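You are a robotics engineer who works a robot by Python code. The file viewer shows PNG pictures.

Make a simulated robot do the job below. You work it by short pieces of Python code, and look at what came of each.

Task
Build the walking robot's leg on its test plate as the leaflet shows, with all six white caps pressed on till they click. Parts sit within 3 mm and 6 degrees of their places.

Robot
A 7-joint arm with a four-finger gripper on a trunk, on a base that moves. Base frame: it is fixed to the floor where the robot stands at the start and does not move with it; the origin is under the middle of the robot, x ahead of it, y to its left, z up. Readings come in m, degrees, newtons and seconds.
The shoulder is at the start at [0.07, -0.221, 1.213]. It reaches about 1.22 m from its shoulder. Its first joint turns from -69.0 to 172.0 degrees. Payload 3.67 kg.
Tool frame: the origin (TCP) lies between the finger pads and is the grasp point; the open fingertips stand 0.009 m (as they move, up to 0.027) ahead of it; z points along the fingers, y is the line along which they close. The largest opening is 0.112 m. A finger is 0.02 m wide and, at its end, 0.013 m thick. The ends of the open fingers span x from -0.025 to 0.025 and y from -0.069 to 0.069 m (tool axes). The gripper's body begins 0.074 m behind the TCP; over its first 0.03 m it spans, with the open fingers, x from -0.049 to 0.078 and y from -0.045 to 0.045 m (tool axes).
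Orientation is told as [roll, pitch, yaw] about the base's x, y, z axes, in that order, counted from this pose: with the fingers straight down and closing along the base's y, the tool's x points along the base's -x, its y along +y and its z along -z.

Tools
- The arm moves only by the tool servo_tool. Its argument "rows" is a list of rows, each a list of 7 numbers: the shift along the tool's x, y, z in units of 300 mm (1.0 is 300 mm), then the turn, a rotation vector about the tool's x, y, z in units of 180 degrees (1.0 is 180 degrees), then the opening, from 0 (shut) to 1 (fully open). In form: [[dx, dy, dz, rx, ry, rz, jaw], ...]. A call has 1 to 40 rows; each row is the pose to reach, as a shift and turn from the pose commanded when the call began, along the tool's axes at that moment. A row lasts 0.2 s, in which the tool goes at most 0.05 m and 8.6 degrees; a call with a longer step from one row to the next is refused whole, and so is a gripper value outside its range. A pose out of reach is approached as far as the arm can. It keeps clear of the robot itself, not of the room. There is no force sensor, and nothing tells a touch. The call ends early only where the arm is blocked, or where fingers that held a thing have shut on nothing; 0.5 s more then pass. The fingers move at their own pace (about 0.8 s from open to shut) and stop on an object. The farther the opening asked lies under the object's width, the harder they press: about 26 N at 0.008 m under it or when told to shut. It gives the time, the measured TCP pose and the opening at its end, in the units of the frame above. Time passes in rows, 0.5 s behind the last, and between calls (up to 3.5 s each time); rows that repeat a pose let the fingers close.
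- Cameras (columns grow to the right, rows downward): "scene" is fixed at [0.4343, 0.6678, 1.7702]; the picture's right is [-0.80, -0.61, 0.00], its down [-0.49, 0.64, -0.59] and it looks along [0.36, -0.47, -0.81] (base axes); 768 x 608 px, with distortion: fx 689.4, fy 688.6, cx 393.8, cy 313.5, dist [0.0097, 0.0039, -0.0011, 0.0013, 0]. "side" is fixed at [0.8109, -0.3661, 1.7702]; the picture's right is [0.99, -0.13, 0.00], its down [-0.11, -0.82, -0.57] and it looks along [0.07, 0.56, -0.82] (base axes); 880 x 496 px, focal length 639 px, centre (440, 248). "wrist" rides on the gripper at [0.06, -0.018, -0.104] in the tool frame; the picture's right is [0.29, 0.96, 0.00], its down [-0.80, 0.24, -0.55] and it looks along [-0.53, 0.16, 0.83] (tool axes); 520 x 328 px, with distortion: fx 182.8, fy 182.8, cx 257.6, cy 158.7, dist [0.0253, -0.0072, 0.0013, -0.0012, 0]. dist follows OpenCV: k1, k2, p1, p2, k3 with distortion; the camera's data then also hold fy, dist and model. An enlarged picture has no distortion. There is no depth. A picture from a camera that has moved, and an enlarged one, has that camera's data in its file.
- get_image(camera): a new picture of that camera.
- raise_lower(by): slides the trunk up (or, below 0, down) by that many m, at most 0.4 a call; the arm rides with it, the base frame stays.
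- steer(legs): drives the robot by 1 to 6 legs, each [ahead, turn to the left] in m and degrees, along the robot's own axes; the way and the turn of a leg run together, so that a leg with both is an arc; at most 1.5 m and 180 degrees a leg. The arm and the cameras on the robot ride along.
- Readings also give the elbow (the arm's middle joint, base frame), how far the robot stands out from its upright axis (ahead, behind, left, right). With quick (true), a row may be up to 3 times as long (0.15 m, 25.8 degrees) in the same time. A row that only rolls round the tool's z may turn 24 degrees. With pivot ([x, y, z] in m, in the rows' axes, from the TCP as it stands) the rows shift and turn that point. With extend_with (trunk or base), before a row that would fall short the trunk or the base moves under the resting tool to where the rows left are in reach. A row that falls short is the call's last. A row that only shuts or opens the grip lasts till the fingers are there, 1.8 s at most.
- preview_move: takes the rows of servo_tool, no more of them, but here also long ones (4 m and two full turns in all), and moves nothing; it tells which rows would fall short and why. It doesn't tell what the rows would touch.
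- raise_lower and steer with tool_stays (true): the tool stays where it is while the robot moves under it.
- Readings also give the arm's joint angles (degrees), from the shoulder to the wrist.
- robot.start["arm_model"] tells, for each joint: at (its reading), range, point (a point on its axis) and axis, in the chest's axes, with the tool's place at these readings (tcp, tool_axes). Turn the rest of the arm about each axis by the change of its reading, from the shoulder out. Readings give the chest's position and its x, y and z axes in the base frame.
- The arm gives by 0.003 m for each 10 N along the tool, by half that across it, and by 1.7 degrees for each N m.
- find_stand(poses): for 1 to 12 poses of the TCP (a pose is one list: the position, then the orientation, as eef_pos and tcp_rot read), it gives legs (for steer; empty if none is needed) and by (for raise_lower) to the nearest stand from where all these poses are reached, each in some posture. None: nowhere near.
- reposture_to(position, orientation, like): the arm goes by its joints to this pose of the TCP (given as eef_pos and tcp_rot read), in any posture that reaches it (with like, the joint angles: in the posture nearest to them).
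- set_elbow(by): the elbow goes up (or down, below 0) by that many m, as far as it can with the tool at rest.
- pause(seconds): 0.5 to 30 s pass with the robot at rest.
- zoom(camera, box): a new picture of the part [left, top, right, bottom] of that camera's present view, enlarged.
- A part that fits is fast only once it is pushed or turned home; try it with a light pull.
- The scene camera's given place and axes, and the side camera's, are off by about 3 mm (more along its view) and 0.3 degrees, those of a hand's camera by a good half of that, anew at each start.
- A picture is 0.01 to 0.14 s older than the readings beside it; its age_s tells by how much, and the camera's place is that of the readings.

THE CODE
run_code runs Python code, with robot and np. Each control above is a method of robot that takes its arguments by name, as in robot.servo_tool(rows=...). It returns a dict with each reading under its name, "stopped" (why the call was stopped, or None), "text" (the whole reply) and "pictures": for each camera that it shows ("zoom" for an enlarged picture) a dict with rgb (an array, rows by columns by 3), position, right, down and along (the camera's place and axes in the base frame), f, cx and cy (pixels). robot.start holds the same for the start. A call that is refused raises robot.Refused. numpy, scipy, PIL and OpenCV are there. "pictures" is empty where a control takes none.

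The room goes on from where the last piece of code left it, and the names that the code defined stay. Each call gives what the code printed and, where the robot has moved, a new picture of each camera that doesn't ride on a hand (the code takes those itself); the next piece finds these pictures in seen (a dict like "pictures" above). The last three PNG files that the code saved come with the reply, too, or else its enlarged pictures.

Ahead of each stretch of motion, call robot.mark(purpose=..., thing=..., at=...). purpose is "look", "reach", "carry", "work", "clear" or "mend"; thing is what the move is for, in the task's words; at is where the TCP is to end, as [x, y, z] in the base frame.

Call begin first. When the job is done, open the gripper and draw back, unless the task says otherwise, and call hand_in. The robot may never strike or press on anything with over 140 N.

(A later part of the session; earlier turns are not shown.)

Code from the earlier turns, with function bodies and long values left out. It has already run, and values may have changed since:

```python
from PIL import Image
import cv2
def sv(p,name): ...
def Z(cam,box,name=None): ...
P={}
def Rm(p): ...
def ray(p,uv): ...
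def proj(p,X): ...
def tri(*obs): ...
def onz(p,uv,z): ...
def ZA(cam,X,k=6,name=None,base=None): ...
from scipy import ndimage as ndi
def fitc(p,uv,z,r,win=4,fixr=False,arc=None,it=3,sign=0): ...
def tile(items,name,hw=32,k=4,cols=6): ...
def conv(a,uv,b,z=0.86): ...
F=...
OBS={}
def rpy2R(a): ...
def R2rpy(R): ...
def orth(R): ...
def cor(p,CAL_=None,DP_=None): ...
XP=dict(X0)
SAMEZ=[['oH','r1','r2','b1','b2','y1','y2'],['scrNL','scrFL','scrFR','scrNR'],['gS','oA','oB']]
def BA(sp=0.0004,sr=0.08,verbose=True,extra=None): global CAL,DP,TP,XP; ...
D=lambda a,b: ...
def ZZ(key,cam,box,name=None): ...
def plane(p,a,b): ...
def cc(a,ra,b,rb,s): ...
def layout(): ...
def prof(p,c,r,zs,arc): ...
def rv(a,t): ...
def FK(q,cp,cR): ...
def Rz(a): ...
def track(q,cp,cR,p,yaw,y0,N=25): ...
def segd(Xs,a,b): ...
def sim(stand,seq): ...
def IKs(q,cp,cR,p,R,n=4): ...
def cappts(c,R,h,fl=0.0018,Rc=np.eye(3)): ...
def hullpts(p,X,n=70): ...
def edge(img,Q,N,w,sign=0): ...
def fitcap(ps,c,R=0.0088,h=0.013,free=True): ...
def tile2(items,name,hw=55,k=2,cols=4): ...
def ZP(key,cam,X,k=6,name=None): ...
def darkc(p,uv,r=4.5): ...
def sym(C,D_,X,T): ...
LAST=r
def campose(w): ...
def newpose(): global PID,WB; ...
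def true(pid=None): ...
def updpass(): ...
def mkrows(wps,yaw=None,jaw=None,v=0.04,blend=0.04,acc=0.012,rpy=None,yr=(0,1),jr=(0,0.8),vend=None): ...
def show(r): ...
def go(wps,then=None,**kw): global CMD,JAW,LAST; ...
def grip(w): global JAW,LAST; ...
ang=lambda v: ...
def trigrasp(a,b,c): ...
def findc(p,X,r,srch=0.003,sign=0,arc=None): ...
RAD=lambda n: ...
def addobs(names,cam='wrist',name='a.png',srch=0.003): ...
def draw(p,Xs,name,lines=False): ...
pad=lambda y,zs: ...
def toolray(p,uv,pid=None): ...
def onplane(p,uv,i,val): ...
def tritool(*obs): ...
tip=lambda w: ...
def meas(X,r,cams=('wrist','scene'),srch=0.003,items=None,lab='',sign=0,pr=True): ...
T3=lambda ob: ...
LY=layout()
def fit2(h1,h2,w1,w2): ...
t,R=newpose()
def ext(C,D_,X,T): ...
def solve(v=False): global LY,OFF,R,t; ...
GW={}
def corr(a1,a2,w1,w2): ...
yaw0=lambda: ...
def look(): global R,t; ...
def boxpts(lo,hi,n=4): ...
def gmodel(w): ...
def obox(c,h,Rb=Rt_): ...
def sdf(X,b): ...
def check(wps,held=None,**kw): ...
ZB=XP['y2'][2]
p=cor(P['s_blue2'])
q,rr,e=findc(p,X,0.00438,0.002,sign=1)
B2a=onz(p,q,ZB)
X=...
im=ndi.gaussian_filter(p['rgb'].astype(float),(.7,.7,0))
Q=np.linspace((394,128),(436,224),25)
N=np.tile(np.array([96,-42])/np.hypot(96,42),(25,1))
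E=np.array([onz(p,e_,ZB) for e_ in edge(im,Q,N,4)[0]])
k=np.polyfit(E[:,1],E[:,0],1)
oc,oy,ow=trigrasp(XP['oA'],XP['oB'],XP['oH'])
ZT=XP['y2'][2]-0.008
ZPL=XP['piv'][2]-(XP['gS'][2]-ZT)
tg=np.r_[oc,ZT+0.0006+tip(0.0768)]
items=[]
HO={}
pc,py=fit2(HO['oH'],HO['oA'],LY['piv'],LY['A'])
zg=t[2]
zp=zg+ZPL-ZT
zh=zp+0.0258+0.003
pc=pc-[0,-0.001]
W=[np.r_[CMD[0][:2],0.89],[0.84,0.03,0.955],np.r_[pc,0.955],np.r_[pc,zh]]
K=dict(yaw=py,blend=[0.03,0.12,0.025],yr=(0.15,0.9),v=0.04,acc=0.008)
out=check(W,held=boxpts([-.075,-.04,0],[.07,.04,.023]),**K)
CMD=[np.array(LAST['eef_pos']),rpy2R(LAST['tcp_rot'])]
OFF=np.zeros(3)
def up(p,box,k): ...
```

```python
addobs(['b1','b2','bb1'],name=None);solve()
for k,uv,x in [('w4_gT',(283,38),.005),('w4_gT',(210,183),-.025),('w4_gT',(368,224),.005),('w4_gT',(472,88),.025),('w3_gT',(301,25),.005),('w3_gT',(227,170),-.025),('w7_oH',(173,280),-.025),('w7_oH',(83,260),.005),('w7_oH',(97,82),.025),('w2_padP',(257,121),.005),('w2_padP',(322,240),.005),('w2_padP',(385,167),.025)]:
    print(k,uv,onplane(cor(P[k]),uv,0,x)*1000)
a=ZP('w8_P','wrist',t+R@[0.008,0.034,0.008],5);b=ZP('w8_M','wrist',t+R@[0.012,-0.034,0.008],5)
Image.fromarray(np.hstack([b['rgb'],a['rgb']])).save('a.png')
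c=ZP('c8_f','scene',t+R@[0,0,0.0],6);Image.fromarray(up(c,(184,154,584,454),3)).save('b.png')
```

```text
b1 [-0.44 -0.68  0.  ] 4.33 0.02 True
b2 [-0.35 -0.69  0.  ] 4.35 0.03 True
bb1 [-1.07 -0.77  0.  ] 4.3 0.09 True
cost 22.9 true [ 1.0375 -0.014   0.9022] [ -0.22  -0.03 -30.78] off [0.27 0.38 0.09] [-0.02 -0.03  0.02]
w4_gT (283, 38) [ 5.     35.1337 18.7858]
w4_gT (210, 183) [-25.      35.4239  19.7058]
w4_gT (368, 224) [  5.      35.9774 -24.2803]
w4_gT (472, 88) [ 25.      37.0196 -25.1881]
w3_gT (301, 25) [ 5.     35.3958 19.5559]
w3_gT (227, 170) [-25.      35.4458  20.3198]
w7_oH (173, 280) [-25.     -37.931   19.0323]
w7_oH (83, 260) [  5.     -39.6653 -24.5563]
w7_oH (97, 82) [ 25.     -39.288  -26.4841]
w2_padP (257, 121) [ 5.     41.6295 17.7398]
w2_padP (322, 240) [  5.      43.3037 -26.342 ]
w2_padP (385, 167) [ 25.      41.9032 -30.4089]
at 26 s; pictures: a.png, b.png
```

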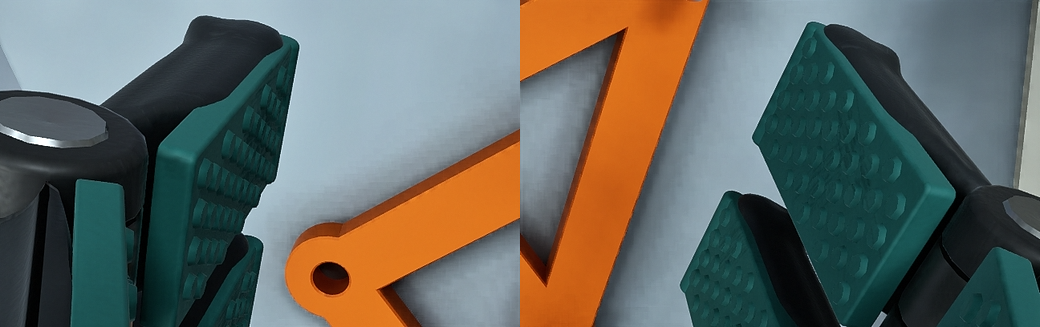

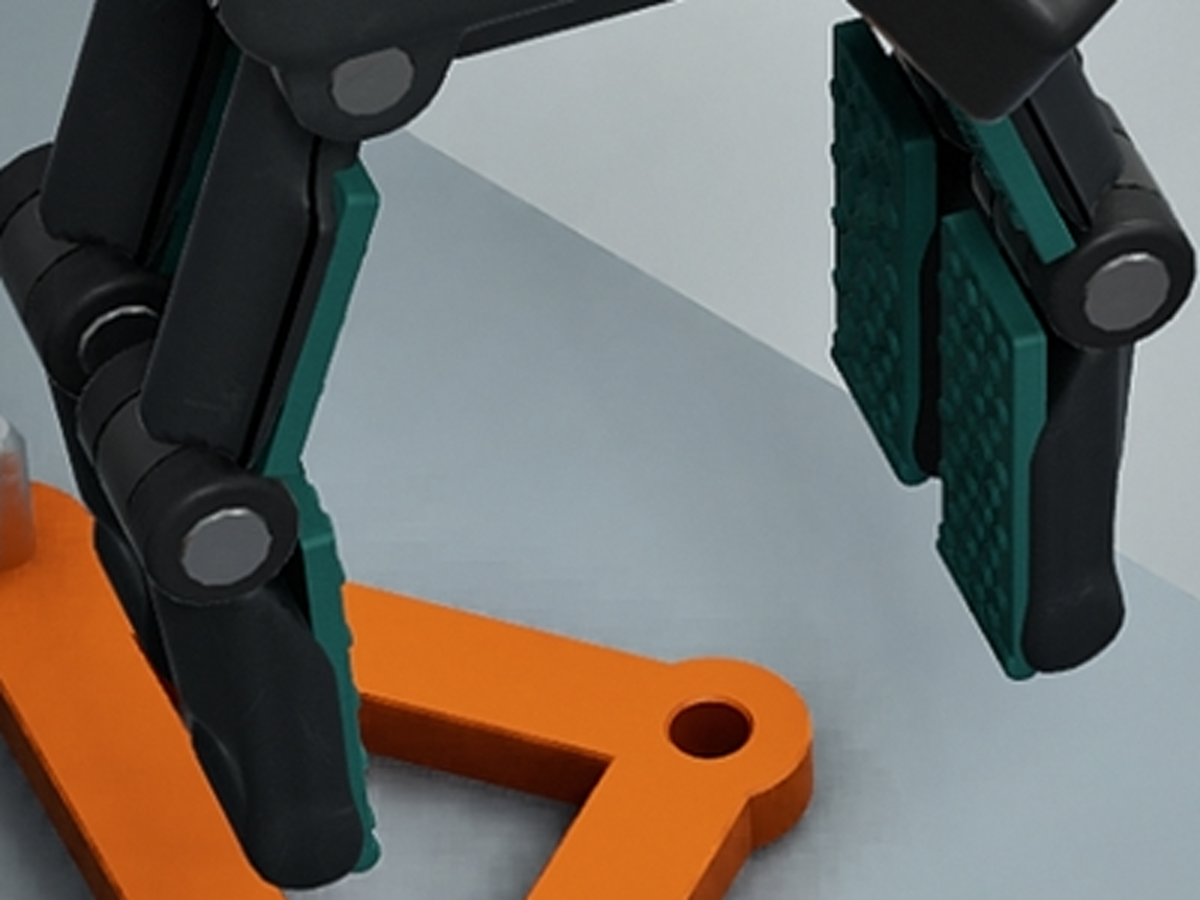

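```python
u3=lambda x,y:((x+.5)/3-.5+184,(y+.5)/3-.5+154)
print('P',tritool((a,(295,23)),(c,u3(368,868))));print('M',tritool((b,(296,40)),(c,u3(1018,676))),tritool((b,(276,181)),(c,u3(940,549))),tritool((b,(260,238)),(c,u3(912,482))))
print('knuckle M',tritool((b,(48,121)),(c,u3(1125,292))))
for uv,x in [((295,22),.0247),((233,139),.0053),((207,192),-.0053),((161,285),-.0247)]:print(onplane(a,uv,0,x))
print(tip(0.0665))
items=[];p=cor(P['s8_or']);ON={}
for n,uv in [('oH',(376,370)),('oB',(662,213))]:ON[n]=onz(p,uv,XP[n][2])
ON['oA']=np.r_[cc(ON['oH'],D('oH','oA')/1000,ON['oB'],D('oA','oB')/1000,1),XP['oA'][2]]
for n,cams in [('oH',['wrist','scene','side']),('oB',['wrist','side']),('oA',['wrist','scene'])]:
    ob=meas(ON[n],RAD(n),cams=cams,items=items,lab=n,sign=int(n=='oH'),srch=0.001);ON[n],e=T3(ob);print(n,ON[n],e,(ON[n]-XP[n])*1000)
tile(items,'a.png',hw=40,k=2,cols=4)
```

```text
P (array([0.0246, 0.0349, 0.0218]), [0.08, 0.08])
M (array([ 0.025 , -0.0339,  0.0211]), [0.32, 0.32]) (array([ 0.0048, -0.0333,  0.0215]), [0.35, 0.35]) (array([-0.0042, -0.0339,  0.0205]), [0.24, 0.24])
knuckle M (array([ 0.026 , -0.0462, -0.0273]), [0.06, 0.06])
[0.0247 0.0349 0.0218]
[0.0053 0.0335 0.02  ]
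[-0.0053  0.034   0.0211]
[-0.0247  0.0337  0.0206]
0.02375428016632339
   oH wrist [-0.2  -0.33] 4.36 0.05
   oH scene [-0.14 -0.19] 4.33 0.08
   oH side [-0.17 -0.27] 4.38 0.05
oH [ 1.0649 -0.06    0.8103] [0.08, 0.07, 0.02] [ -7.055  -11.7623  -0.0391]
   oB wrist [ 0.13 -0.18] 2.4 0.06
   oB side [ 0.21 -0.14] 2.44 0.03
oB [ 1.144  -0.0349  0.8281] [0.04, 0.04] [-8.3974 -6.9447 -0.0212]
   oA wrist [0.43 0.  ] 2.67 0.14
   oA scene [ 0.18 -0.15] 2.4 0.07
oA [1.0446 0.0176 0.8283] [0.13, 0.13] [-11.6603 -12.7126   0.1262]
at 26 s; pictures: a.png
```

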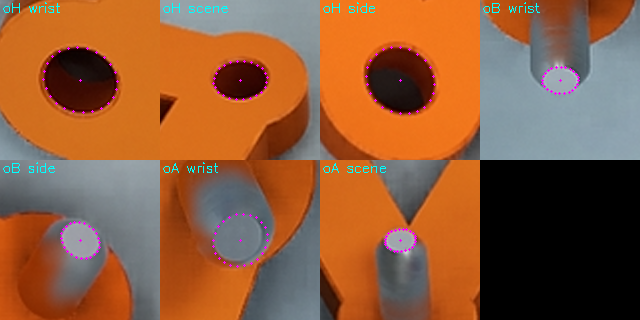

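```python
tip=lambda w:-0.0312+np.sqrt(0.0562**2-(w/2-0.015)**2)
ON['oA']=np.r_[cc(ON['oH'],D('oH','oA')/1000,ON['oB'],D('oA','oB')/1000,1),XP['oA'][2]]
oc,oy,ow=trigrasp(ON['oA'],ON['oB'],ON['oH']);Rg=rpy2R([0,0,oy])
ZT=XP['y2'][2]-0.008
tg=np.r_[oc,ZT+0.0003+tip(0.078)]+Rg@[-0.012,-0.0006,0];print(tg,oy)
robot.mark(purpose='mend',thing='orange triangle',at=tg.tolist())
go([np.r_[tg[:2],0.87]-OFF,tg-OFF],rpy=[0,0,oy],jaw=0.09,jr=(0,0.3),yr=(0,0.6),v=0.025,acc=0.006,blend=0.02,then=0.069)
look();addobs(['bb1'],name=None);solve();sv(WB,'b.png')
items=[];HO={}
for n in ['oA','oH']:
    ob=meas(ON[n],RAD(n),cams=['wrist'],items=items,lab=n,sign=int(n=='oH'));HO[n]=R.T@(onz(ob[0][0],ob[0][1],XP[n][2])-t);print(n,HO[n])
tile(items,'a.png',hw=50,k=2,cols=4)
ZP('w9_M','wrist',t+R@[0,-0.02,0.01],2.5,'c.png');
```

```text
[ 1.0886 -0.0408  0.8223] -27.72571300151649
{'stopped': None, 'time_s': 28.2, 'eef_pos': [1.0878, -0.0406, 0.8223], 'tcp_rot': [0.1, 0.2, -27.7], 'width': 0.0782, 'joint angles': [119.0, 37.7, -15.3, 105.9, -23.8, -7.4, 53.5], 'elbow': [0.9986, -0.0722, 1.5139], 'chest position': [0.3031, 0.035, 1.35]}
pid 9 cmd [ 1.0883 -0.0412  0.8222] [  0.     0.   -27.73] | cam-cmd [-0.9  0.8  0.7] [0.06 0.18 0.  ] | read-cmd [-0.5  0.6  0.1] [0.1  0.2  0.03]
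bb1 [ 0.17 -0.33  0.  ] 4.13 0.12 False
cost 22.9 true [ 1.0875 -0.0403  0.8228] [  0.06   0.18 -27.72] off [-0.86  0.85  0.67] [0.06 0.18 0.  ]
   oA wrist [-0.13  0.65] 2.42 0.02
oA [ 0.0653  0.0317 -0.0051]
   oH wrist [-0.4   0.22] 4.52 0.05
oH [ 0.0112 -0.0279  0.0125]
at 28 s; pictures: scene, side, b.png, a.png, c.png
```

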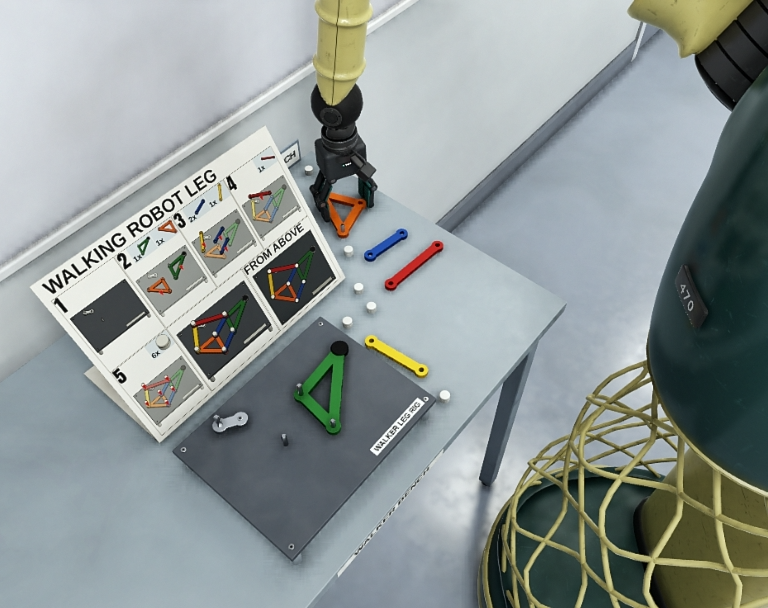

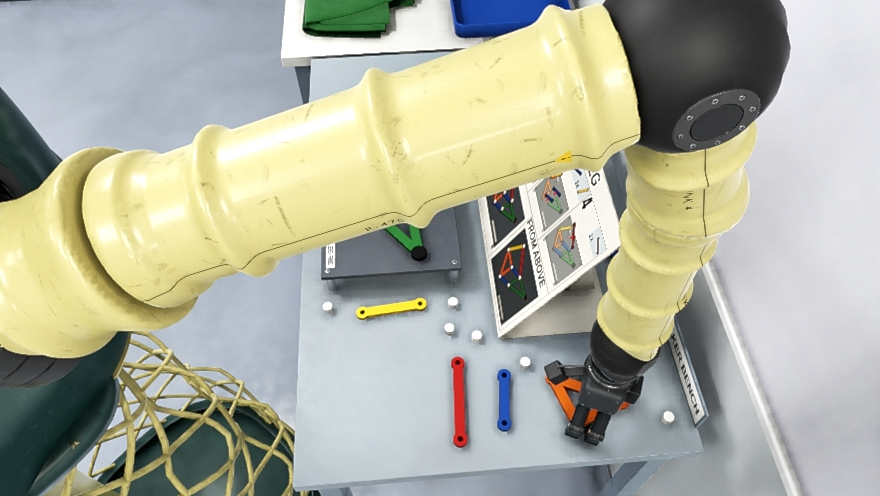

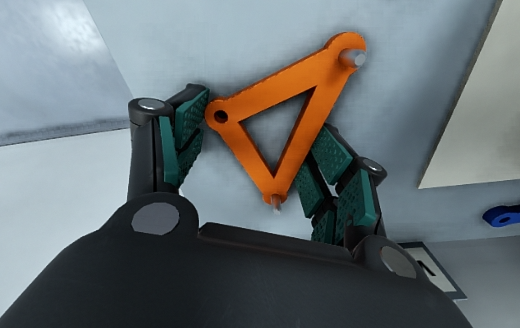

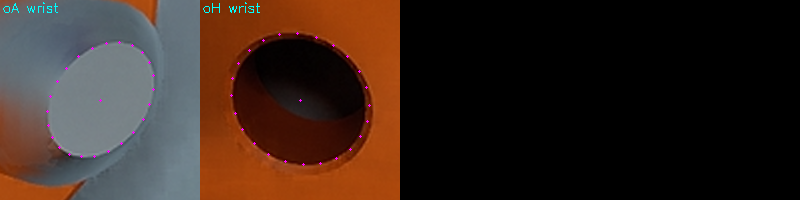

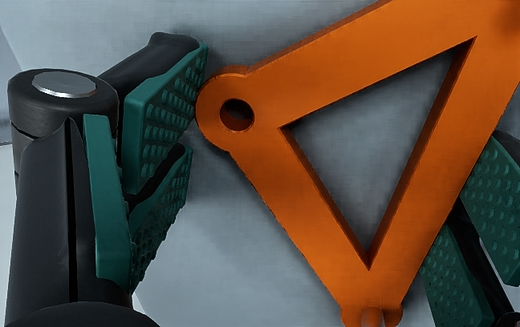

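```python
pc,py=fit2(HO['oH'],HO['oA'],LY['piv'],LY['A']);zg=t[2];print(pc,py)
zp=zg+ZPL-ZT;zh=zp+0.0258+0.003
W=[np.r_[CMD[0][:2],0.885],[0.84,0.03,0.955],np.r_[pc,0.955],np.r_[pc,zh]];K=dict(yaw=py,blend=[0.03,0.12,0.025],yr=(0.15,0.9),v=0.04,acc=0.005)
out=check(W,held=boxpts([-.06,-.04,0],[.08,.04,.021]),**K)
assert out.get('leaflet',(1,))[0]>0.02 and out.get('leaflet/arm',(1,))[0]>0.02
robot.mark(purpose='carry',thing='orange triangle',at=[float(pc[0]),float(pc[1]),float(zp)])
go(W,**K);look();sv(WB,'a.png');ZP('c_f','scene',t+R@[0.01,0,0.02],5,'b.png');ZP('s_f','side',t+R@[0.01,0,0.03],6,'c.png');
```

```text
[0.8075 0.4461] 42.24863892538508
27 rows {'leaflet': (0.054, 6), 'work': (-0.012, 26), 'plate': (0.028, 26)} q [121.  -9.  14. 108. -31. -15.  45.] e 0.0 every row is in reach
{'stopped': None, 'time_s': 34.5, 'eef_pos': [0.8056, 0.4465, 0.9056], 'tcp_rot': [0.0, 0.0, 42.3], 'width': 0.0782, 'joint angles': [120.9, -8.9, 14.2, 108.0, -30.9, -15.0, 45.1], 'elbow': [0.7814, 0.2911, 1.5842], 'chest position': [0.3026, 0.0355, 1.3496]}
pid 10 cmd [0.8075 0.4461 0.9058] [ 0.    0.   42.25] | cam-cmd [-1.6  0.8  0.5] [-0.09 -0.05 -0.  ] | read-cmd [-1.9  0.4 -0.2] [0.   0.   0.05]
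at 35 s; pictures: scene, side, a.png, b.png, c.png
```

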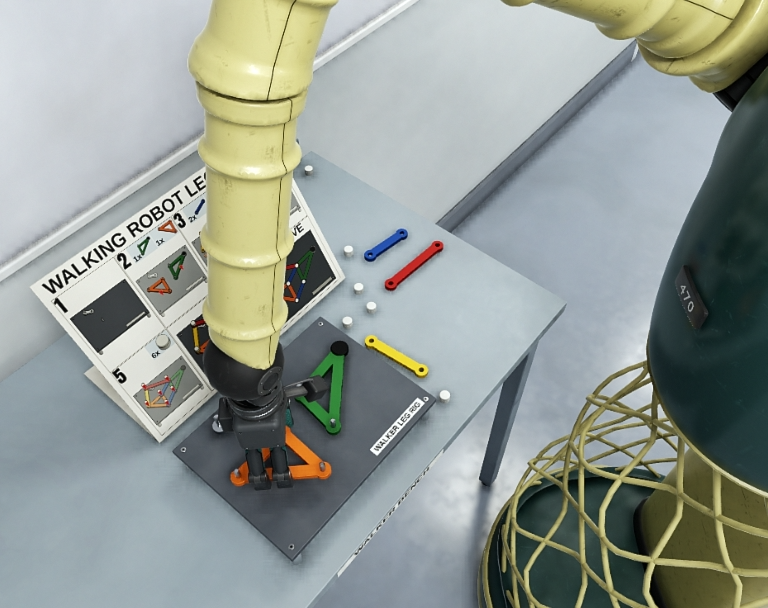

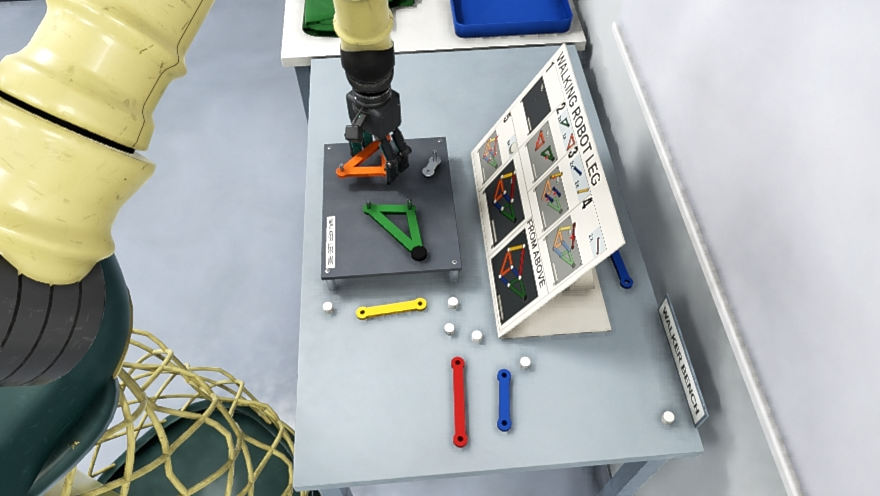

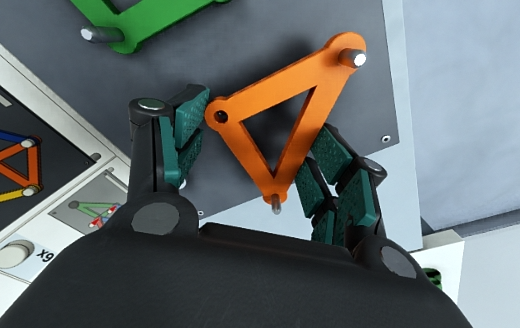

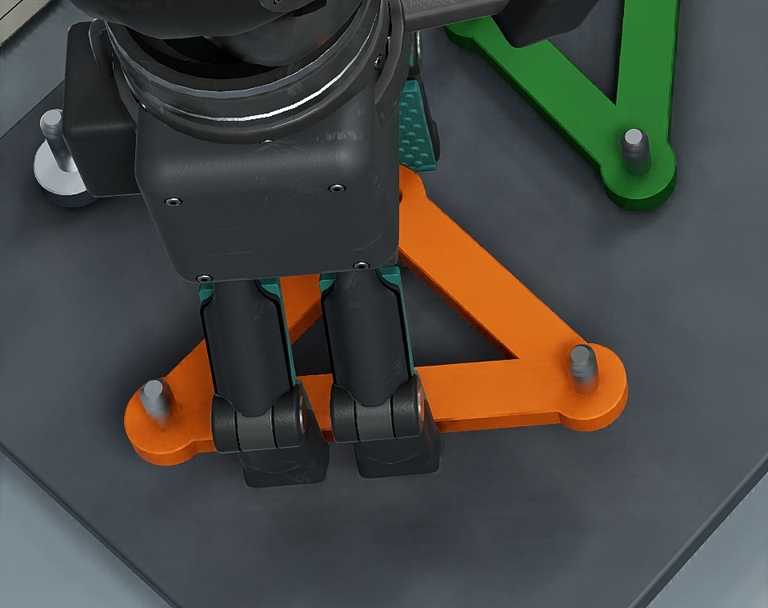

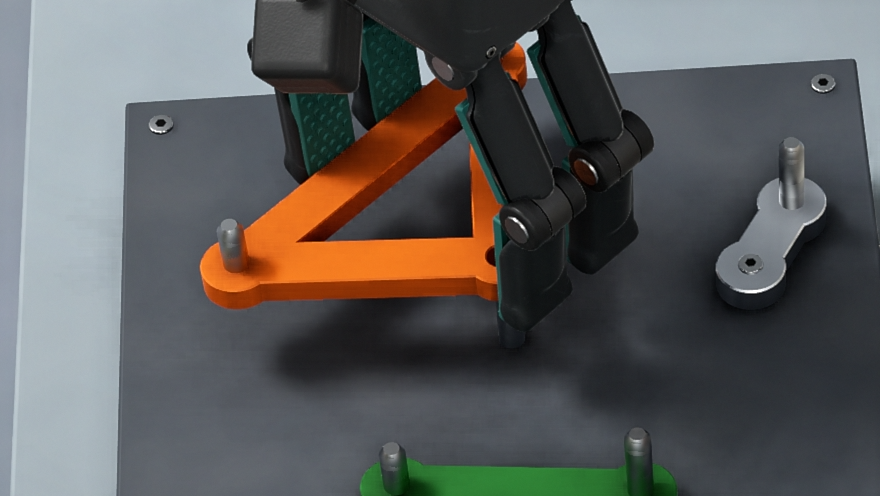

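```python
def newpt(n,X,kind=0.0025):
    XP[n]=np.array(X,float);F[n]=(X[2],kind);OBS[n]=[]
newpt('GT',GW['gT']);newpt('GS',GW['gS'])
for n,k in [('GT','c6_gT'),('GS','c6_gS')]:OBS[n].append((k,findc(cor(P[k]),XP[n],0.0024,0.001)[0]))
addobs(['GT','GS'],'side',None,0.0007);addobs(['GT','scrNL','scrFL'],srch=0.002);solve(True)
items=[];OW={}
HO['oB']=np.r_[cc(HO['oH'],D('oH','oB')/1000,HO['oA'],D('oA','oB')/1000,1),HO['oA'][2]]
for n,cams in [('oA',['wrist','scene','side']),('oB',['wrist','scene'])]:
    ob=meas(t+R@HO[n],RAD(n),cams=cams,items=items,lab=n,srch=0.001);OW[n],e=T3(ob);print(n,OW[n],e,R.T@(OW[n]-t),(OW[n][:2]-LY[n[1]])*1000)
X=t+R@HO['oH'];ob=meas(X,RAD('oH'),cams=['wrist'],items=items,lab='oH',sign=1,srch=0.001);OW['oH']=onz(*ob[0][:2],X[2]);print(OW['oH'],(OW['oH']-XP['piv'])*1000)
H2=cc(OW['oA'],D('oH','oA')/1000,OW['oB'],D('oH','oB')/1000,-1);print((H2-XP['piv'][:2])*1000)
tile(items,'b.png',hw=50,k=3,cols=3)
```

```text
GT [-0.09  0.08  0.  ] 2.42 0.09 True
GS [ 0.09 -0.1   0.  ] 2.4 0.1 True
GT [-0.2   0.13  0.  ] 2.42 0.01 True
scrNL [-0.4   0.24  0.  ] 1.68 0.06 True
scrFL [-0.11  0.52  0.  ] 1.67 0.07 True
cost 25.017510207660557 n 87
scene [-1.1253  0.1003  0.6463] [-0.2206  0.2011  0.1393]
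side [ 0.2938 -1.0178 -0.1153] [-0.1083  0.018  -0.0548]
wrist [ 0.1627 -0.167   0.1343] [-0.0483  0.0938  0.0167]
pose 0 [0.03 0.62 0.16] [-0.02 -0.02  0.09]
pose 1 [-1.56  0.15 -0.63] [ 0.01  0.03 -0.01]
pose 2 [ 0.38  0.33 -0.83] [ 0.04  0.03 -0.05]
pose 3 [ 0.42 -0.79  0.11] [0.07 0.   0.02]
pose 4 [-0.4   1.81  0.52] [ 0.01  0.01 -0.05]
pose 5 [0.63 0.84 0.37] [ 0.01 -0.05  0.02]
pose 6 [-0.19  1.49 -0.14] [ 0.03 -0.05  0.03]
pose 7 [-0.7   0.13 -1.2 ] [0.04 0.04 0.03]
pose 8 [-0.21 -0.38 -0.2 ] [ 0.07 -0.02 -0.05]
pose 10 [ 0.26 -0.42 -0.44] [ 0.01  0.05 -0.01]
outl []
cost 25.0 true [0.8062 0.4465 0.9059] [-0.05 -0.02 42.23] off [-1.33  0.35  0.08] [-0.05 -0.02 -0.02]
   oA wrist [ 0.13 -0.14] 2.44 0.02
   oA scene [ 0.51 -0.45] 2.43 0.04
   oA side [0.31 0.12] 2.45 0.08
oA [0.7368 0.4257 0.9114] [0.03, 0.01, 0.02] [ 0.0652  0.0312 -0.0056] [-0.9698  0.1811]
   oB wrist [0.59 0.65] 2.43 0.03
   oB scene [ 0.53 -0.27] 2.41 0.04
oB [0.8204 0.501  0.9117] [0.02, 0.02] [-0.0472  0.0309 -0.0058] [-1.0197  0.3001]
   oH wrist [0.09 0.05] 4.56 0.06
[0.8167 0.4183 0.8934] [-0.8456  0.4649 11.2263]
[-0.9586  0.2973]
at 35 s; pictures: a.png, b.png
```

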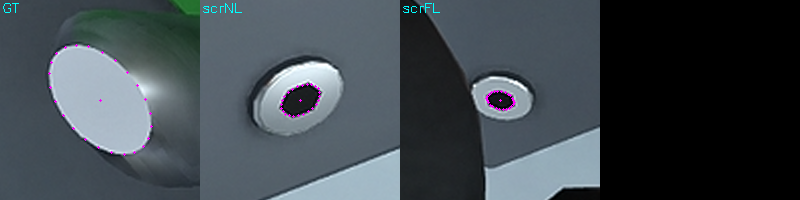

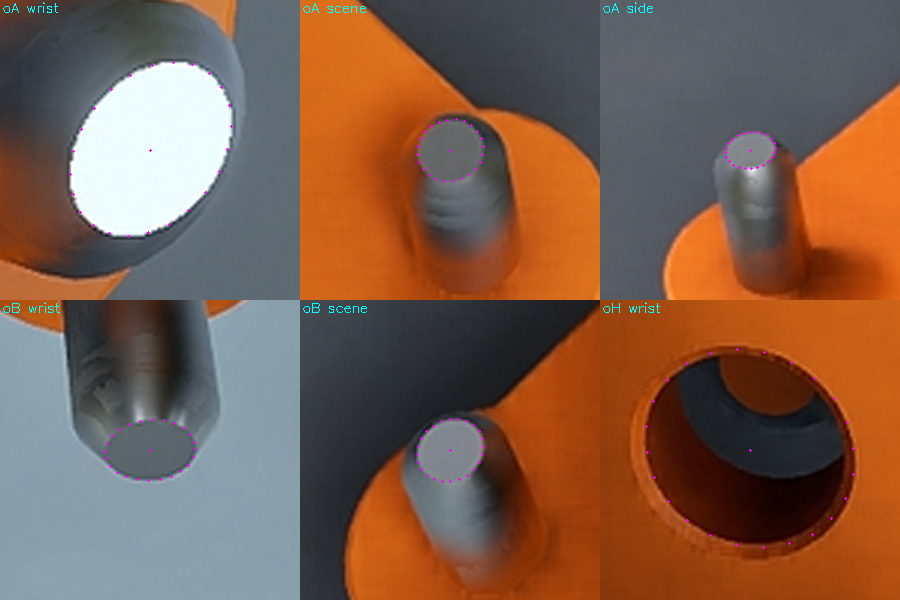

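```python
d,dy=corr(OW['oA'],OW['oB'],LY['A'],LY['B']);dz=XP['piv'][2]-(OW['oA'][2]+OW['oB'][2])/2;print(d,dy,dz)
for n in ['oA','oB']:HO[n]=R.T@(OW[n]-t)
go([CMD[0]+np.r_[d,-0.002],CMD[0]+np.r_[d,dz]],yaw=yaw0()+dy,v=0.007,acc=0.002,blend=0.001,yr=(0,0.2))
look();addobs(['GT','scrNL'],srch=0.002);solve()
items=[]
for n,cams in [('oA',['wrist','scene','side']),('oB',['wrist','scene'])]:
    ob=meas(t+R@HO[n],RAD(n),cams=cams,items=items,lab=n,srch=0.001);OW[n],e=T3(ob);print(n,OW[n],e,R.T@(OW[n]-t),(OW[n]-np.r_[LY[n[1]],XP['piv'][2]])*1000)
sv(WB,'b.png')
```

```text
[ 0.001  -0.0003] -0.06206452748733682 -0.02934068487909791
{'stopped': None, 'time_s': 36.2, 'eef_pos': [0.8071, 0.4459, 0.8761], 'tcp_rot': [0.0, 0.3, 42.1], 'width': 0.0782, 'joint angles': [117.9, -9.8, 13.0, 106.1, -30.7, -13.7, 45.1], 'elbow': [0.7792, 0.3075, 1.5597], 'chest position': [0.3021, 0.035, 1.3511]}
pid 11 cmd [0.8085 0.4459 0.8765] [ 0.    0.   42.19] | cam-cmd [-0.5  1.5  0.7] [-0.04  0.18 -0.17] | read-cmd [-1.4  0.  -0.4] [-0.    0.3  -0.09]
GT [-0.85 -0.44  0.  ] 2.4 0.01 True
scrNL [-0.1  -0.93  0.  ] 1.7 0.07 True
cost 27.7 true [0.8074 0.4465 0.8766] [-0.01  0.24 42.07] off [-1.02  0.64  0.15] [-0.01  0.24 -0.12]
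   oA wrist [0.06 0.03] 2.43 0.02
   oA scene [-0.05  0.12] 2.43 0.05
   oA side [-0.   -0.06] 2.44 0.11
oA [0.7381 0.4261 0.8823] [0.01, 0.0, 0.01] [ 0.0652  0.0313 -0.0054] [0.2739 0.5973 0.1783]
   oB wrist [ 0.1 -0. ] 2.42 0.04
   oB scene [0.02 0.04] 2.45 0.03
oB [0.8219 0.5011 0.8821] [0.04, 0.04] [-0.0473  0.0308 -0.0057] [0.5189 0.4283 0.0248]
at 36 s; pictures: scene, side, a.png, b.png
```

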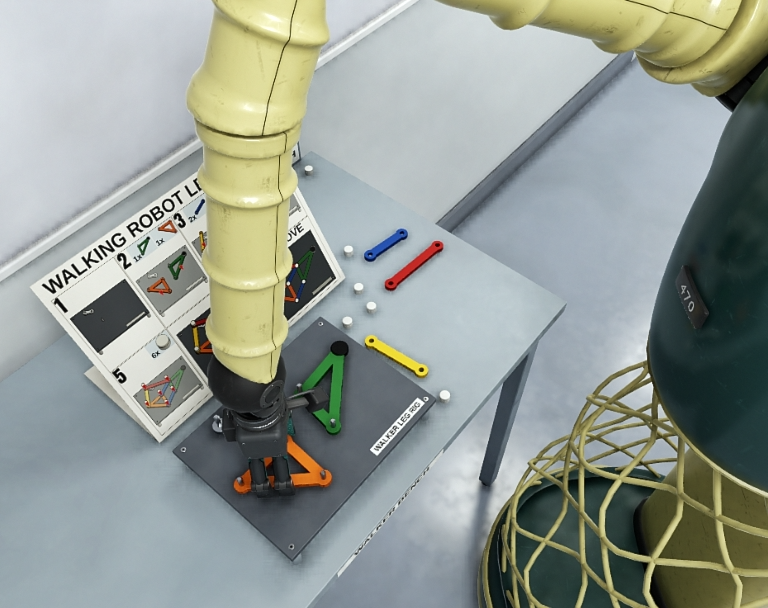

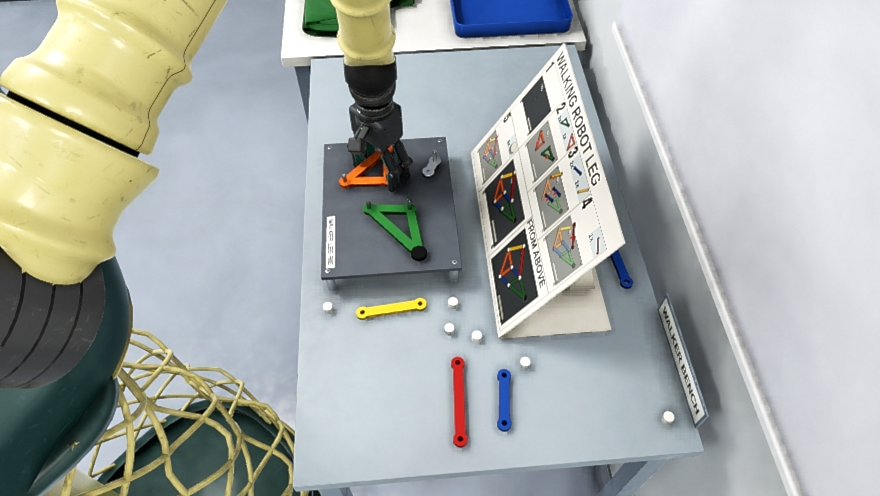

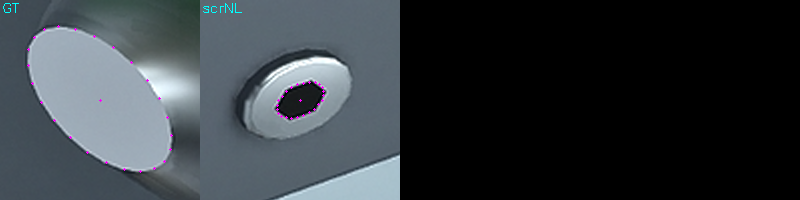

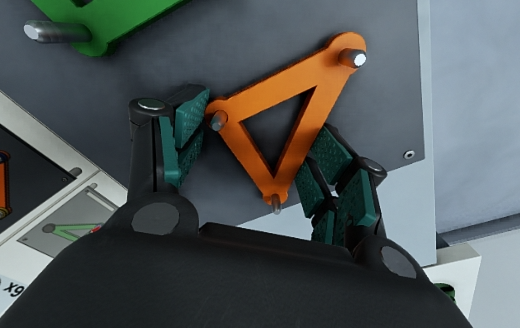

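```python
ZT=XP['y2'][2]-0.008
robot.mark(purpose='clear',thing='orange triangle',at=[0.807,0.446,0.93])
grip(0.092)
yc=(XP['y1']+XP['y2'])[:2]/2;yy=ang(XP['y2']-XP['y1']);O0=np.array([-0.0008,0.0005,0.0002])
tg=np.r_[yc,ZT+0.0004+tip(0.028)]
W=[np.r_[CMD[0][:2],0.955],np.r_[yc,0.955]-O0,tg-O0];K=dict(yaw=yy,jaw=0.028,blend=[0.035,0.05],yr=(0.1,0.75),jr=(0.15,0.6),acc=0.008)
out=check(W,**K)
robot.mark(purpose='reach',thing='yellow bar',at=tg.tolist())
assert out['plate'][0]>0.005
go(W,then=0.006,**K);look();sv(WB,'a.png');ZP('s_f','side',t+R@[0.0,0,0.0],5,'c.png')
newpt('OA',OW['oA']);newpt('OB',OW['oB'])
addobs(['OA','OB'],'scene','b.png',0.001)
```

```text
{'stopped': None, 'time_s': 36.9, 'eef_pos': [0.8069, 0.4461, 0.8772], 'tcp_rot': [-0.1, -0.1, 42.1], 'width': 0.0917, 'joint angles': [118.1, -10.3, 12.7, 106.4, -30.7, -13.0, 45.4], 'elbow': [0.7773, 0.3091, 1.5601], 'chest position': [0.3024, 0.035, 1.3511]}
16 rows {'plate': (0.008, 15), 'work': (-0.022, 0)} q [113.  -4.  -4. 129. -18.  17.  59.] e 0.0 every row is in reach
{'stopped': None, 'time_s': 41.2, 'eef_pos': [0.8005, 0.1769, 0.8269], 'tcp_rot': [0.0, 0.2, 2.5], 'width': 0.016, 'joint angles': [112.9, -4.5, -4.0, 129.3, -19.2, 17.1, 60.8], 'elbow': [0.8389, 0.2786, 1.5172], 'chest position': [0.3024, 0.035, 1.3506]}
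pid 12 cmd [0.8002 0.1772 0.8275] [0.   0.   2.44] | cam-cmd [ 0.2 -0.8 -0.1] [0.05 0.27 0.14] | read-cmd [ 0.3 -0.3 -0.6] [-0.    0.2   0.06]
OA [-0.08  0.1   0.  ] 2.43 0.05 True
OB [ 0.08 -0.14  0.  ] 2.43 0.04 True
at 41 s; pictures: scene, side, a.png, c.png, b.png
```

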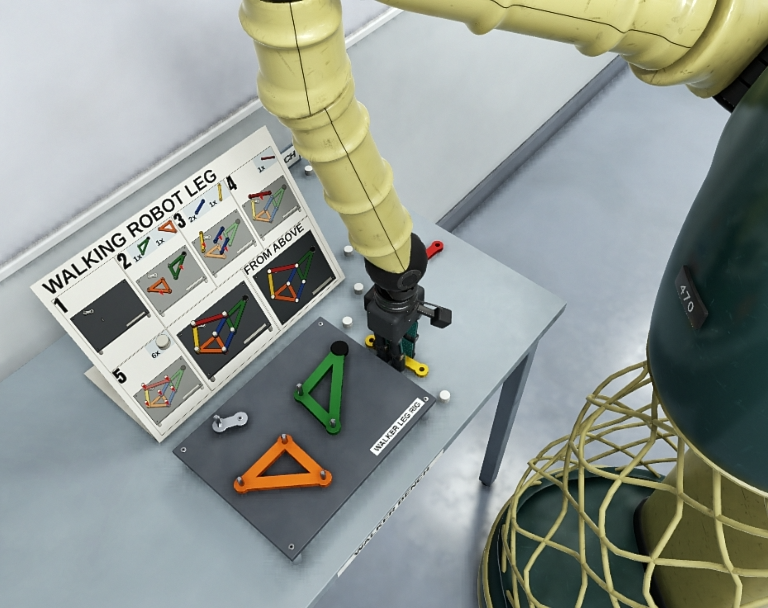

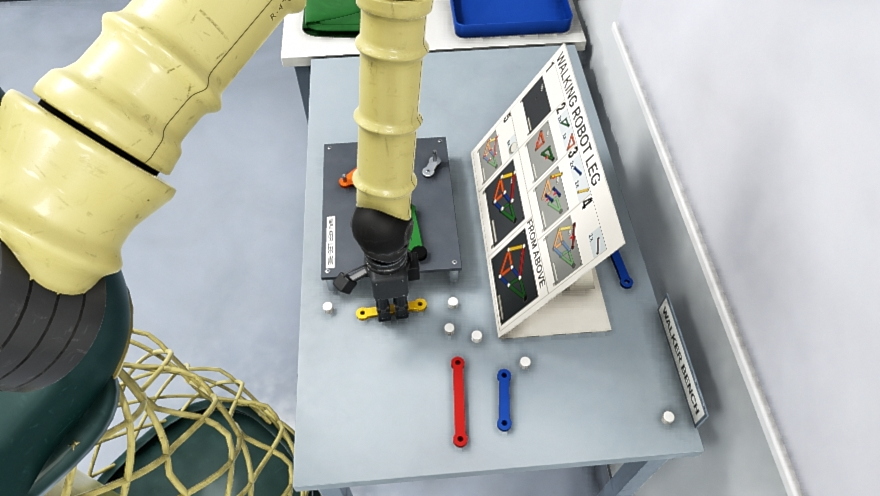

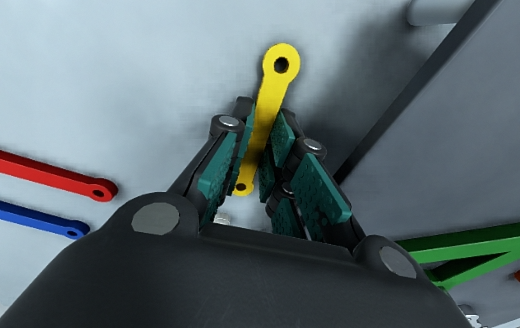

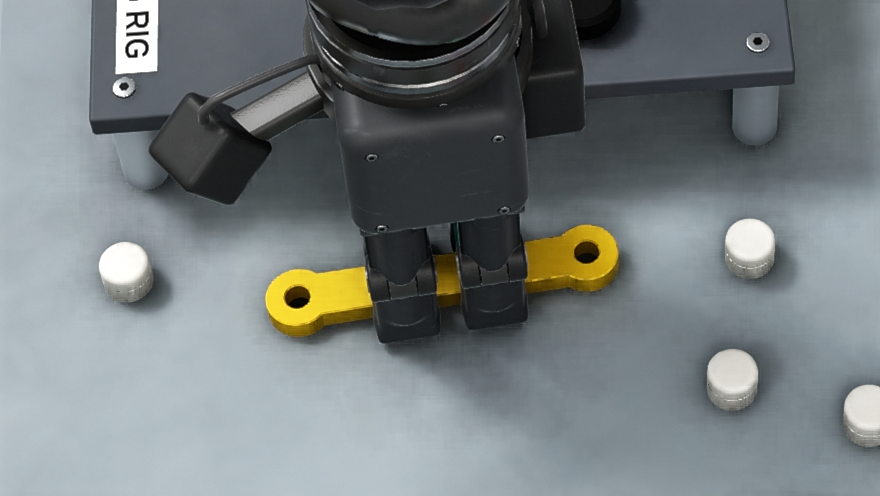

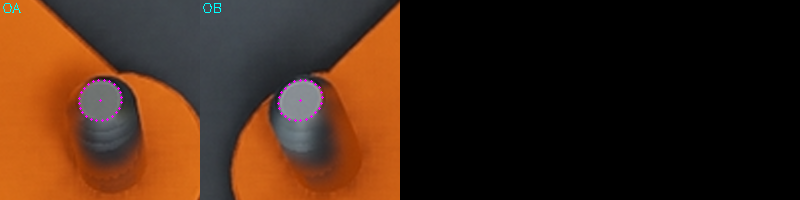

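```python
for n,k in [('OA','oA'),('OB','oB')]:OBS[n].append(('w11_'+k,findc(cor(P['w11_'+k]),XP[n],0.0024,0.0005)[0]))
addobs(['r1','b1'],name=None,srch=0.002);solve()
def inhand(names,Xs=None):
    items=[];H={}
    for i,n in enumerate(names):
        X=XP[n] if Xs is None else Xs[i]
        ob=meas(X,0.00438,cams=['wrist'],items=items,lab=n,sign=1,srch=0.002);H[n]=R.T@(onz(*ob[0][:2],X[2])-t);print(n,H[n])
    tile(items,'a.png',hw=50,k=2,cols=4);print('len',np.linalg.norm(H[names[0]]-H[names[1]]));return H
HY=inhand(['y1','y2']);assert abs(np.linalg.norm(HY['y1']-HY['y2'])-0.0997)<0.001
print('pins',D('OB','crk'))
pc,py=fit2(HY['y1'],HY['y2'],XP['OB'],XP['crk']);hb=t[2]-ZT;zh=XP['crk'][2]+0.003+hb;print(pc,py,hb)
W=[np.r_[CMD[0][:2],0.955],np.r_[pc,0.955]-O0,np.r_[pc,zh]-O0];K=dict(yaw=py,blend=[0.04,0.025],yr=(0.25,0.9),v=0.04,acc=0.007)
out=check(W,held=boxpts([-.061,-.011,0.017],[.061,.011,.025]),**K)
assert out.get('leaflet',(1,))[0]>0.02 and out['plate'][0]>0.005
robot.mark(purpose='carry',thing='yellow bar',at=[float(pc[0]),float(pc[1]),float(0.865+hb)])
go(W,**K);look();sv(WB,'a.png');ZP('c_f','scene',t+R@[0.0,0,0.02],5,'b.png');ZP('s_f','side',t+R@[0.0,0,0.03],6,'c.png');
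```

```text
r1 [-0.75  0.76  0.  ] 4.29 0.07 True
b1 [-1.11  0.96  0.  ] 4.16 0.1 True
cost 28.5 true [0.8005 0.1768 0.8272] [0.01 0.21 2.55] off [ 0.3  -0.41 -0.32] [0.01 0.21 0.11]
   y1 wrist [ 0.42 -1.16] 4.34 0.02
y1 [ 0.0505 -0.0001  0.0171]
   y2 wrist [ 0.39 -0.92] 4.36 0.04
y2 [-0.0492 -0.0001  0.0167]
len 0.09975529608392092
pins 99.44152284486796
[0.8668 0.4781] -27.200114488280462 0.02487585389888025
17 rows {'plate': (0.014, 0), 'work': (-0.002, 16)} q [121. -12.   7. 100.  -0. -20.  84.] e 0.0 every row is in reach
{'stopped': None, 'time_s': 44.9, 'eef_pos': [0.8675, 0.4765, 0.919], 'tcp_rot': [-0.2, -0.2, -27.0], 'width': 0.016, 'joint angles': [121.0, -13.0, 7.0, 100.0, 1.5, -20.3, 82.7], 'elbow': [0.7556, 0.3131, 1.5818], 'chest position': [0.3023, 0.0352, 1.3511]}
pid 13 cmd [0.8676 0.4776 0.919 ] [  0.    0.  -27.2] | cam-cmd [-2.1 -0.6  1. ] [-0.24 -0.14  0.18] | read-cmd [-0.1 -1.1 -0. ] [-0.2 -0.2  0.2]
at 45 s; pictures: scene, side, a.png, b.png, c.png
```

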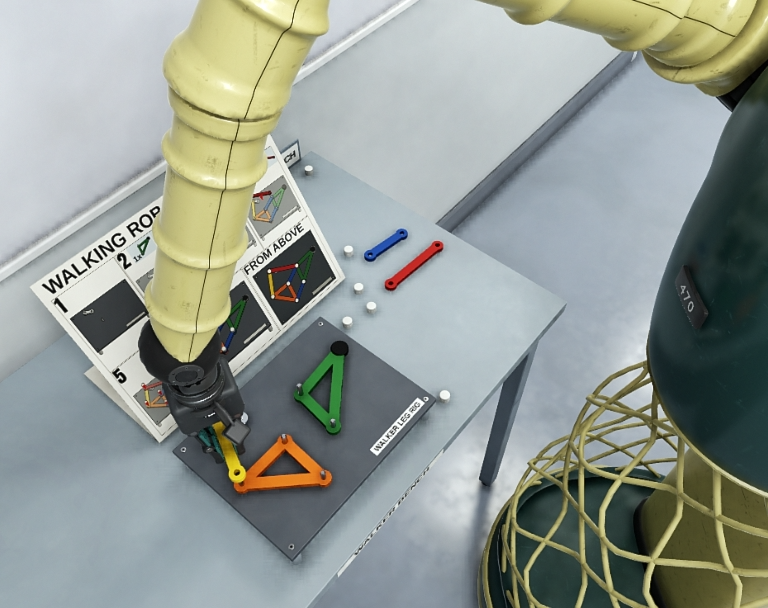

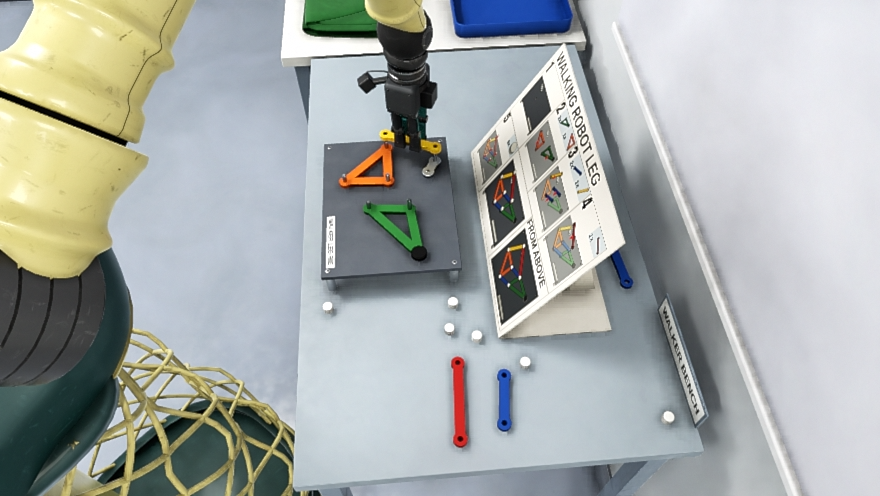

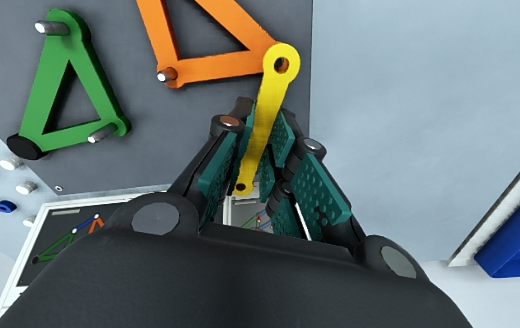

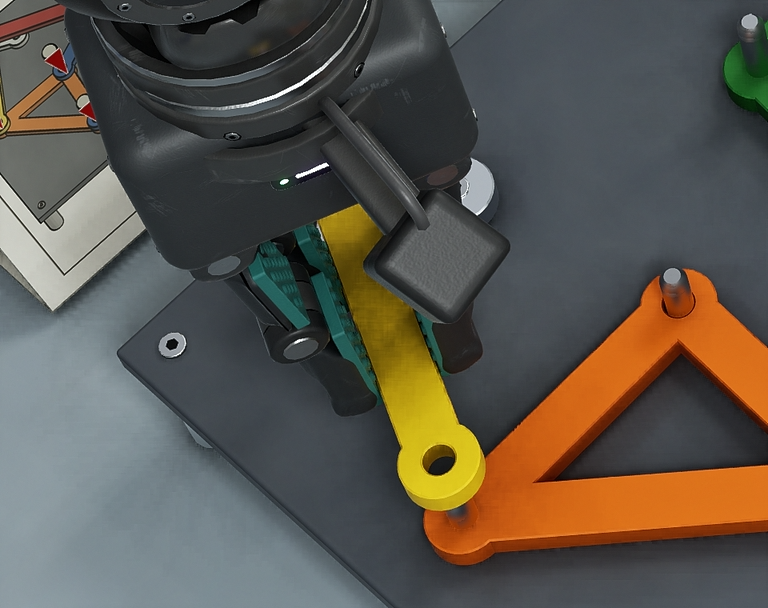

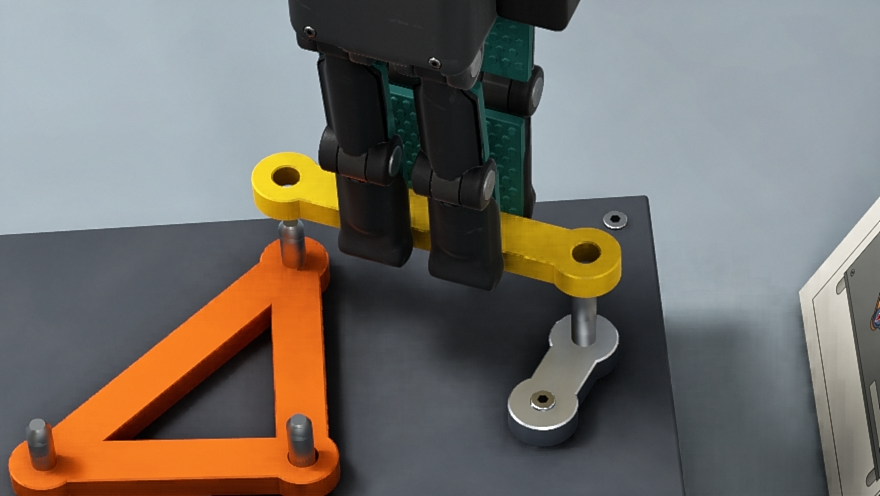

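```python
addobs(['piv','GT','GS','scrFR'],srch=0.002);solve()
def holes(H,spec):
    items=[];Wd={}
    for n,pin,cams in spec:
        X=t+R@H[n];ob=meas(X,0.00438,cams=cams,items=items,lab=n,sign=1,srch=0.001)
        Wd[n],e=T3(ob) if len(ob)>1 else (onz(*ob[0][:2],X[2]),None);print(n,e,'tool',R.T@(Wd[n]-t),'hole-pin',((Wd[n]-XP[pin])*1000).round(2))
    tile(items,'b.png',hw=50,k=2,cols=3);return Wd
YW=holes(HY,[('y1','OB',['wrist','scene','side']),('y2','crk',['wrist','side'])])
d,dy=corr(YW['y1'],YW['y2'],XP['OB'],XP['crk']);print(d,dy)
p=cor(P['c_crank']);q1_=fitc(p,proj(p,np.r_[XP['crkc'][:2],0.865]),0.865,0.011,win=3,arc=(300,140))[0];p2=cor(P['s_crank']);q2_=fitc(p2,proj(p2,np.r_[XP['crkc'][:2],0.865]),0.865,0.011,win=3,arc=(120,10))[0];print('crank top',tri((p,q1_),(p2,q2_)),ZPL)
```

```text
piv [ 0.42 -0.78  0.  ] 2.41 0.02 True
GT [ 0.2  -0.53  0.  ] 2.44 0.03 True
GS [ 0.54 -0.52  0.  ] 2.41 0.02 True
scrFR [-0.23 -0.19  0.  ] 1.69 0.05 True
cost 33.4 true [0.8672 0.4776 0.9193] [ -0.22  -0.18 -26.96] off [-0.41  0.08  0.29] [-0.22 -0.18  0.24]
   y1 wrist [0.02 0.07] 4.35 0.02
   y1 scene [0.05 0.15] 4.39 0.05
   y1 side [-0.03  0.61] 4.29 0.08
y1 [0.12, 0.09, 0.06] tool [ 0.0506 -0.      0.0167] hole-pin [ 0.17 -0.29 19.96]
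   y2 wrist [0.14 0.  ] 4.36 0.03
   y2 side [0.08 0.47] 4.31 0.09
y2 [0.09, 0.09] tool [-0.0492  0.      0.0164] hole-pin [ 0.7  -0.12 11.51]
[-0.0004  0.0002] -0.22790339083681488
crank top (array([0.8941, 0.4303, 0.8642]), [0.0, 0.0]) 0.856512505956671
at 45 s; pictures: a.png, b.png
```

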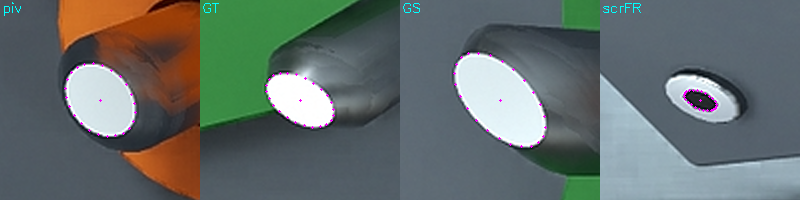

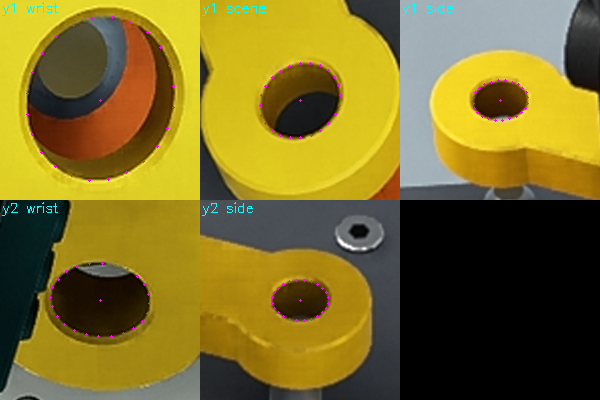

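```python
ZL2=ZPL+0.017;dz=ZL2-(YW['y1'][2]+YW['y2'][2])/2;print(dz)
for n in HY:HY[n]=R.T@(YW[n]-t)
go([CMD[0]+np.r_[d,-0.002],CMD[0]+np.r_[d,dz-0.0002]],yaw=yaw0()+dy*0.6,v=0.007,acc=0.002,blend=0.001,yr=(0,0.2))
look();addobs(['piv','GT','GS'],srch=0.002);solve()
YW=holes(HY,[('y1','OB',['wrist']),('y2','crk',['wrist'])]);print(YW)
ZP('s_f','side',t+R@[0.0,0,0.02],6,'c.png');
```

```text
-0.02920491432332284
{'stopped': None, 'time_s': 46.5, 'eef_pos': [0.8666, 0.4774, 0.8903], 'tcp_rot': [-0.2, 0.0, -27.5], 'width': 0.016, 'joint angles': [118.0, -13.4, 6.3, 98.5, 2.0, -18.9, 82.7], 'elbow': [0.7638, 0.3211, 1.5518], 'chest position': [0.3024, 0.035, 1.3511]}
pid 14 cmd [0.8671 0.4778 0.8896] [  0.     0.   -27.34] | cam-cmd [-0.4 -0.4  0.8] [-0.21 -0.02 -0.09] | read-cmd [-0.5 -0.4  0.7] [-0.2   0.   -0.16]
piv [-0.27  0.03  0.  ] 2.41 0.01 True
GT [-0.33  0.19  0.  ] 2.42 0.02 True
GS [-1.65 -0.14  0.  ] 2.19 0.1 True
cost 87.1 true [0.8674 0.4763 0.8889] [ -0.2   -0.21 -27.38] off [ 0.22 -1.44 -0.73] [-0.2  -0.21 -0.04]
   y1 wrist [-0.28 -0.5 ] 4.39 0.11
y1 None tool [ 0.0506 -0.0006  0.0167] hole-pin [  0.35  -1.94 -10.46]
   y2 wrist [0.02 0.06] 4.72 0.06
y2 None tool [-0.0492  0.0001  0.0164] hole-pin [  0.82  -1.86 -18.88]
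{'y1': array([0.8221, 0.499 , 0.872 ]), 'y2': array([0.9111, 0.4537, 0.8726])}
at 47 s; pictures: scene, side, a.png, b.png, c.png
```

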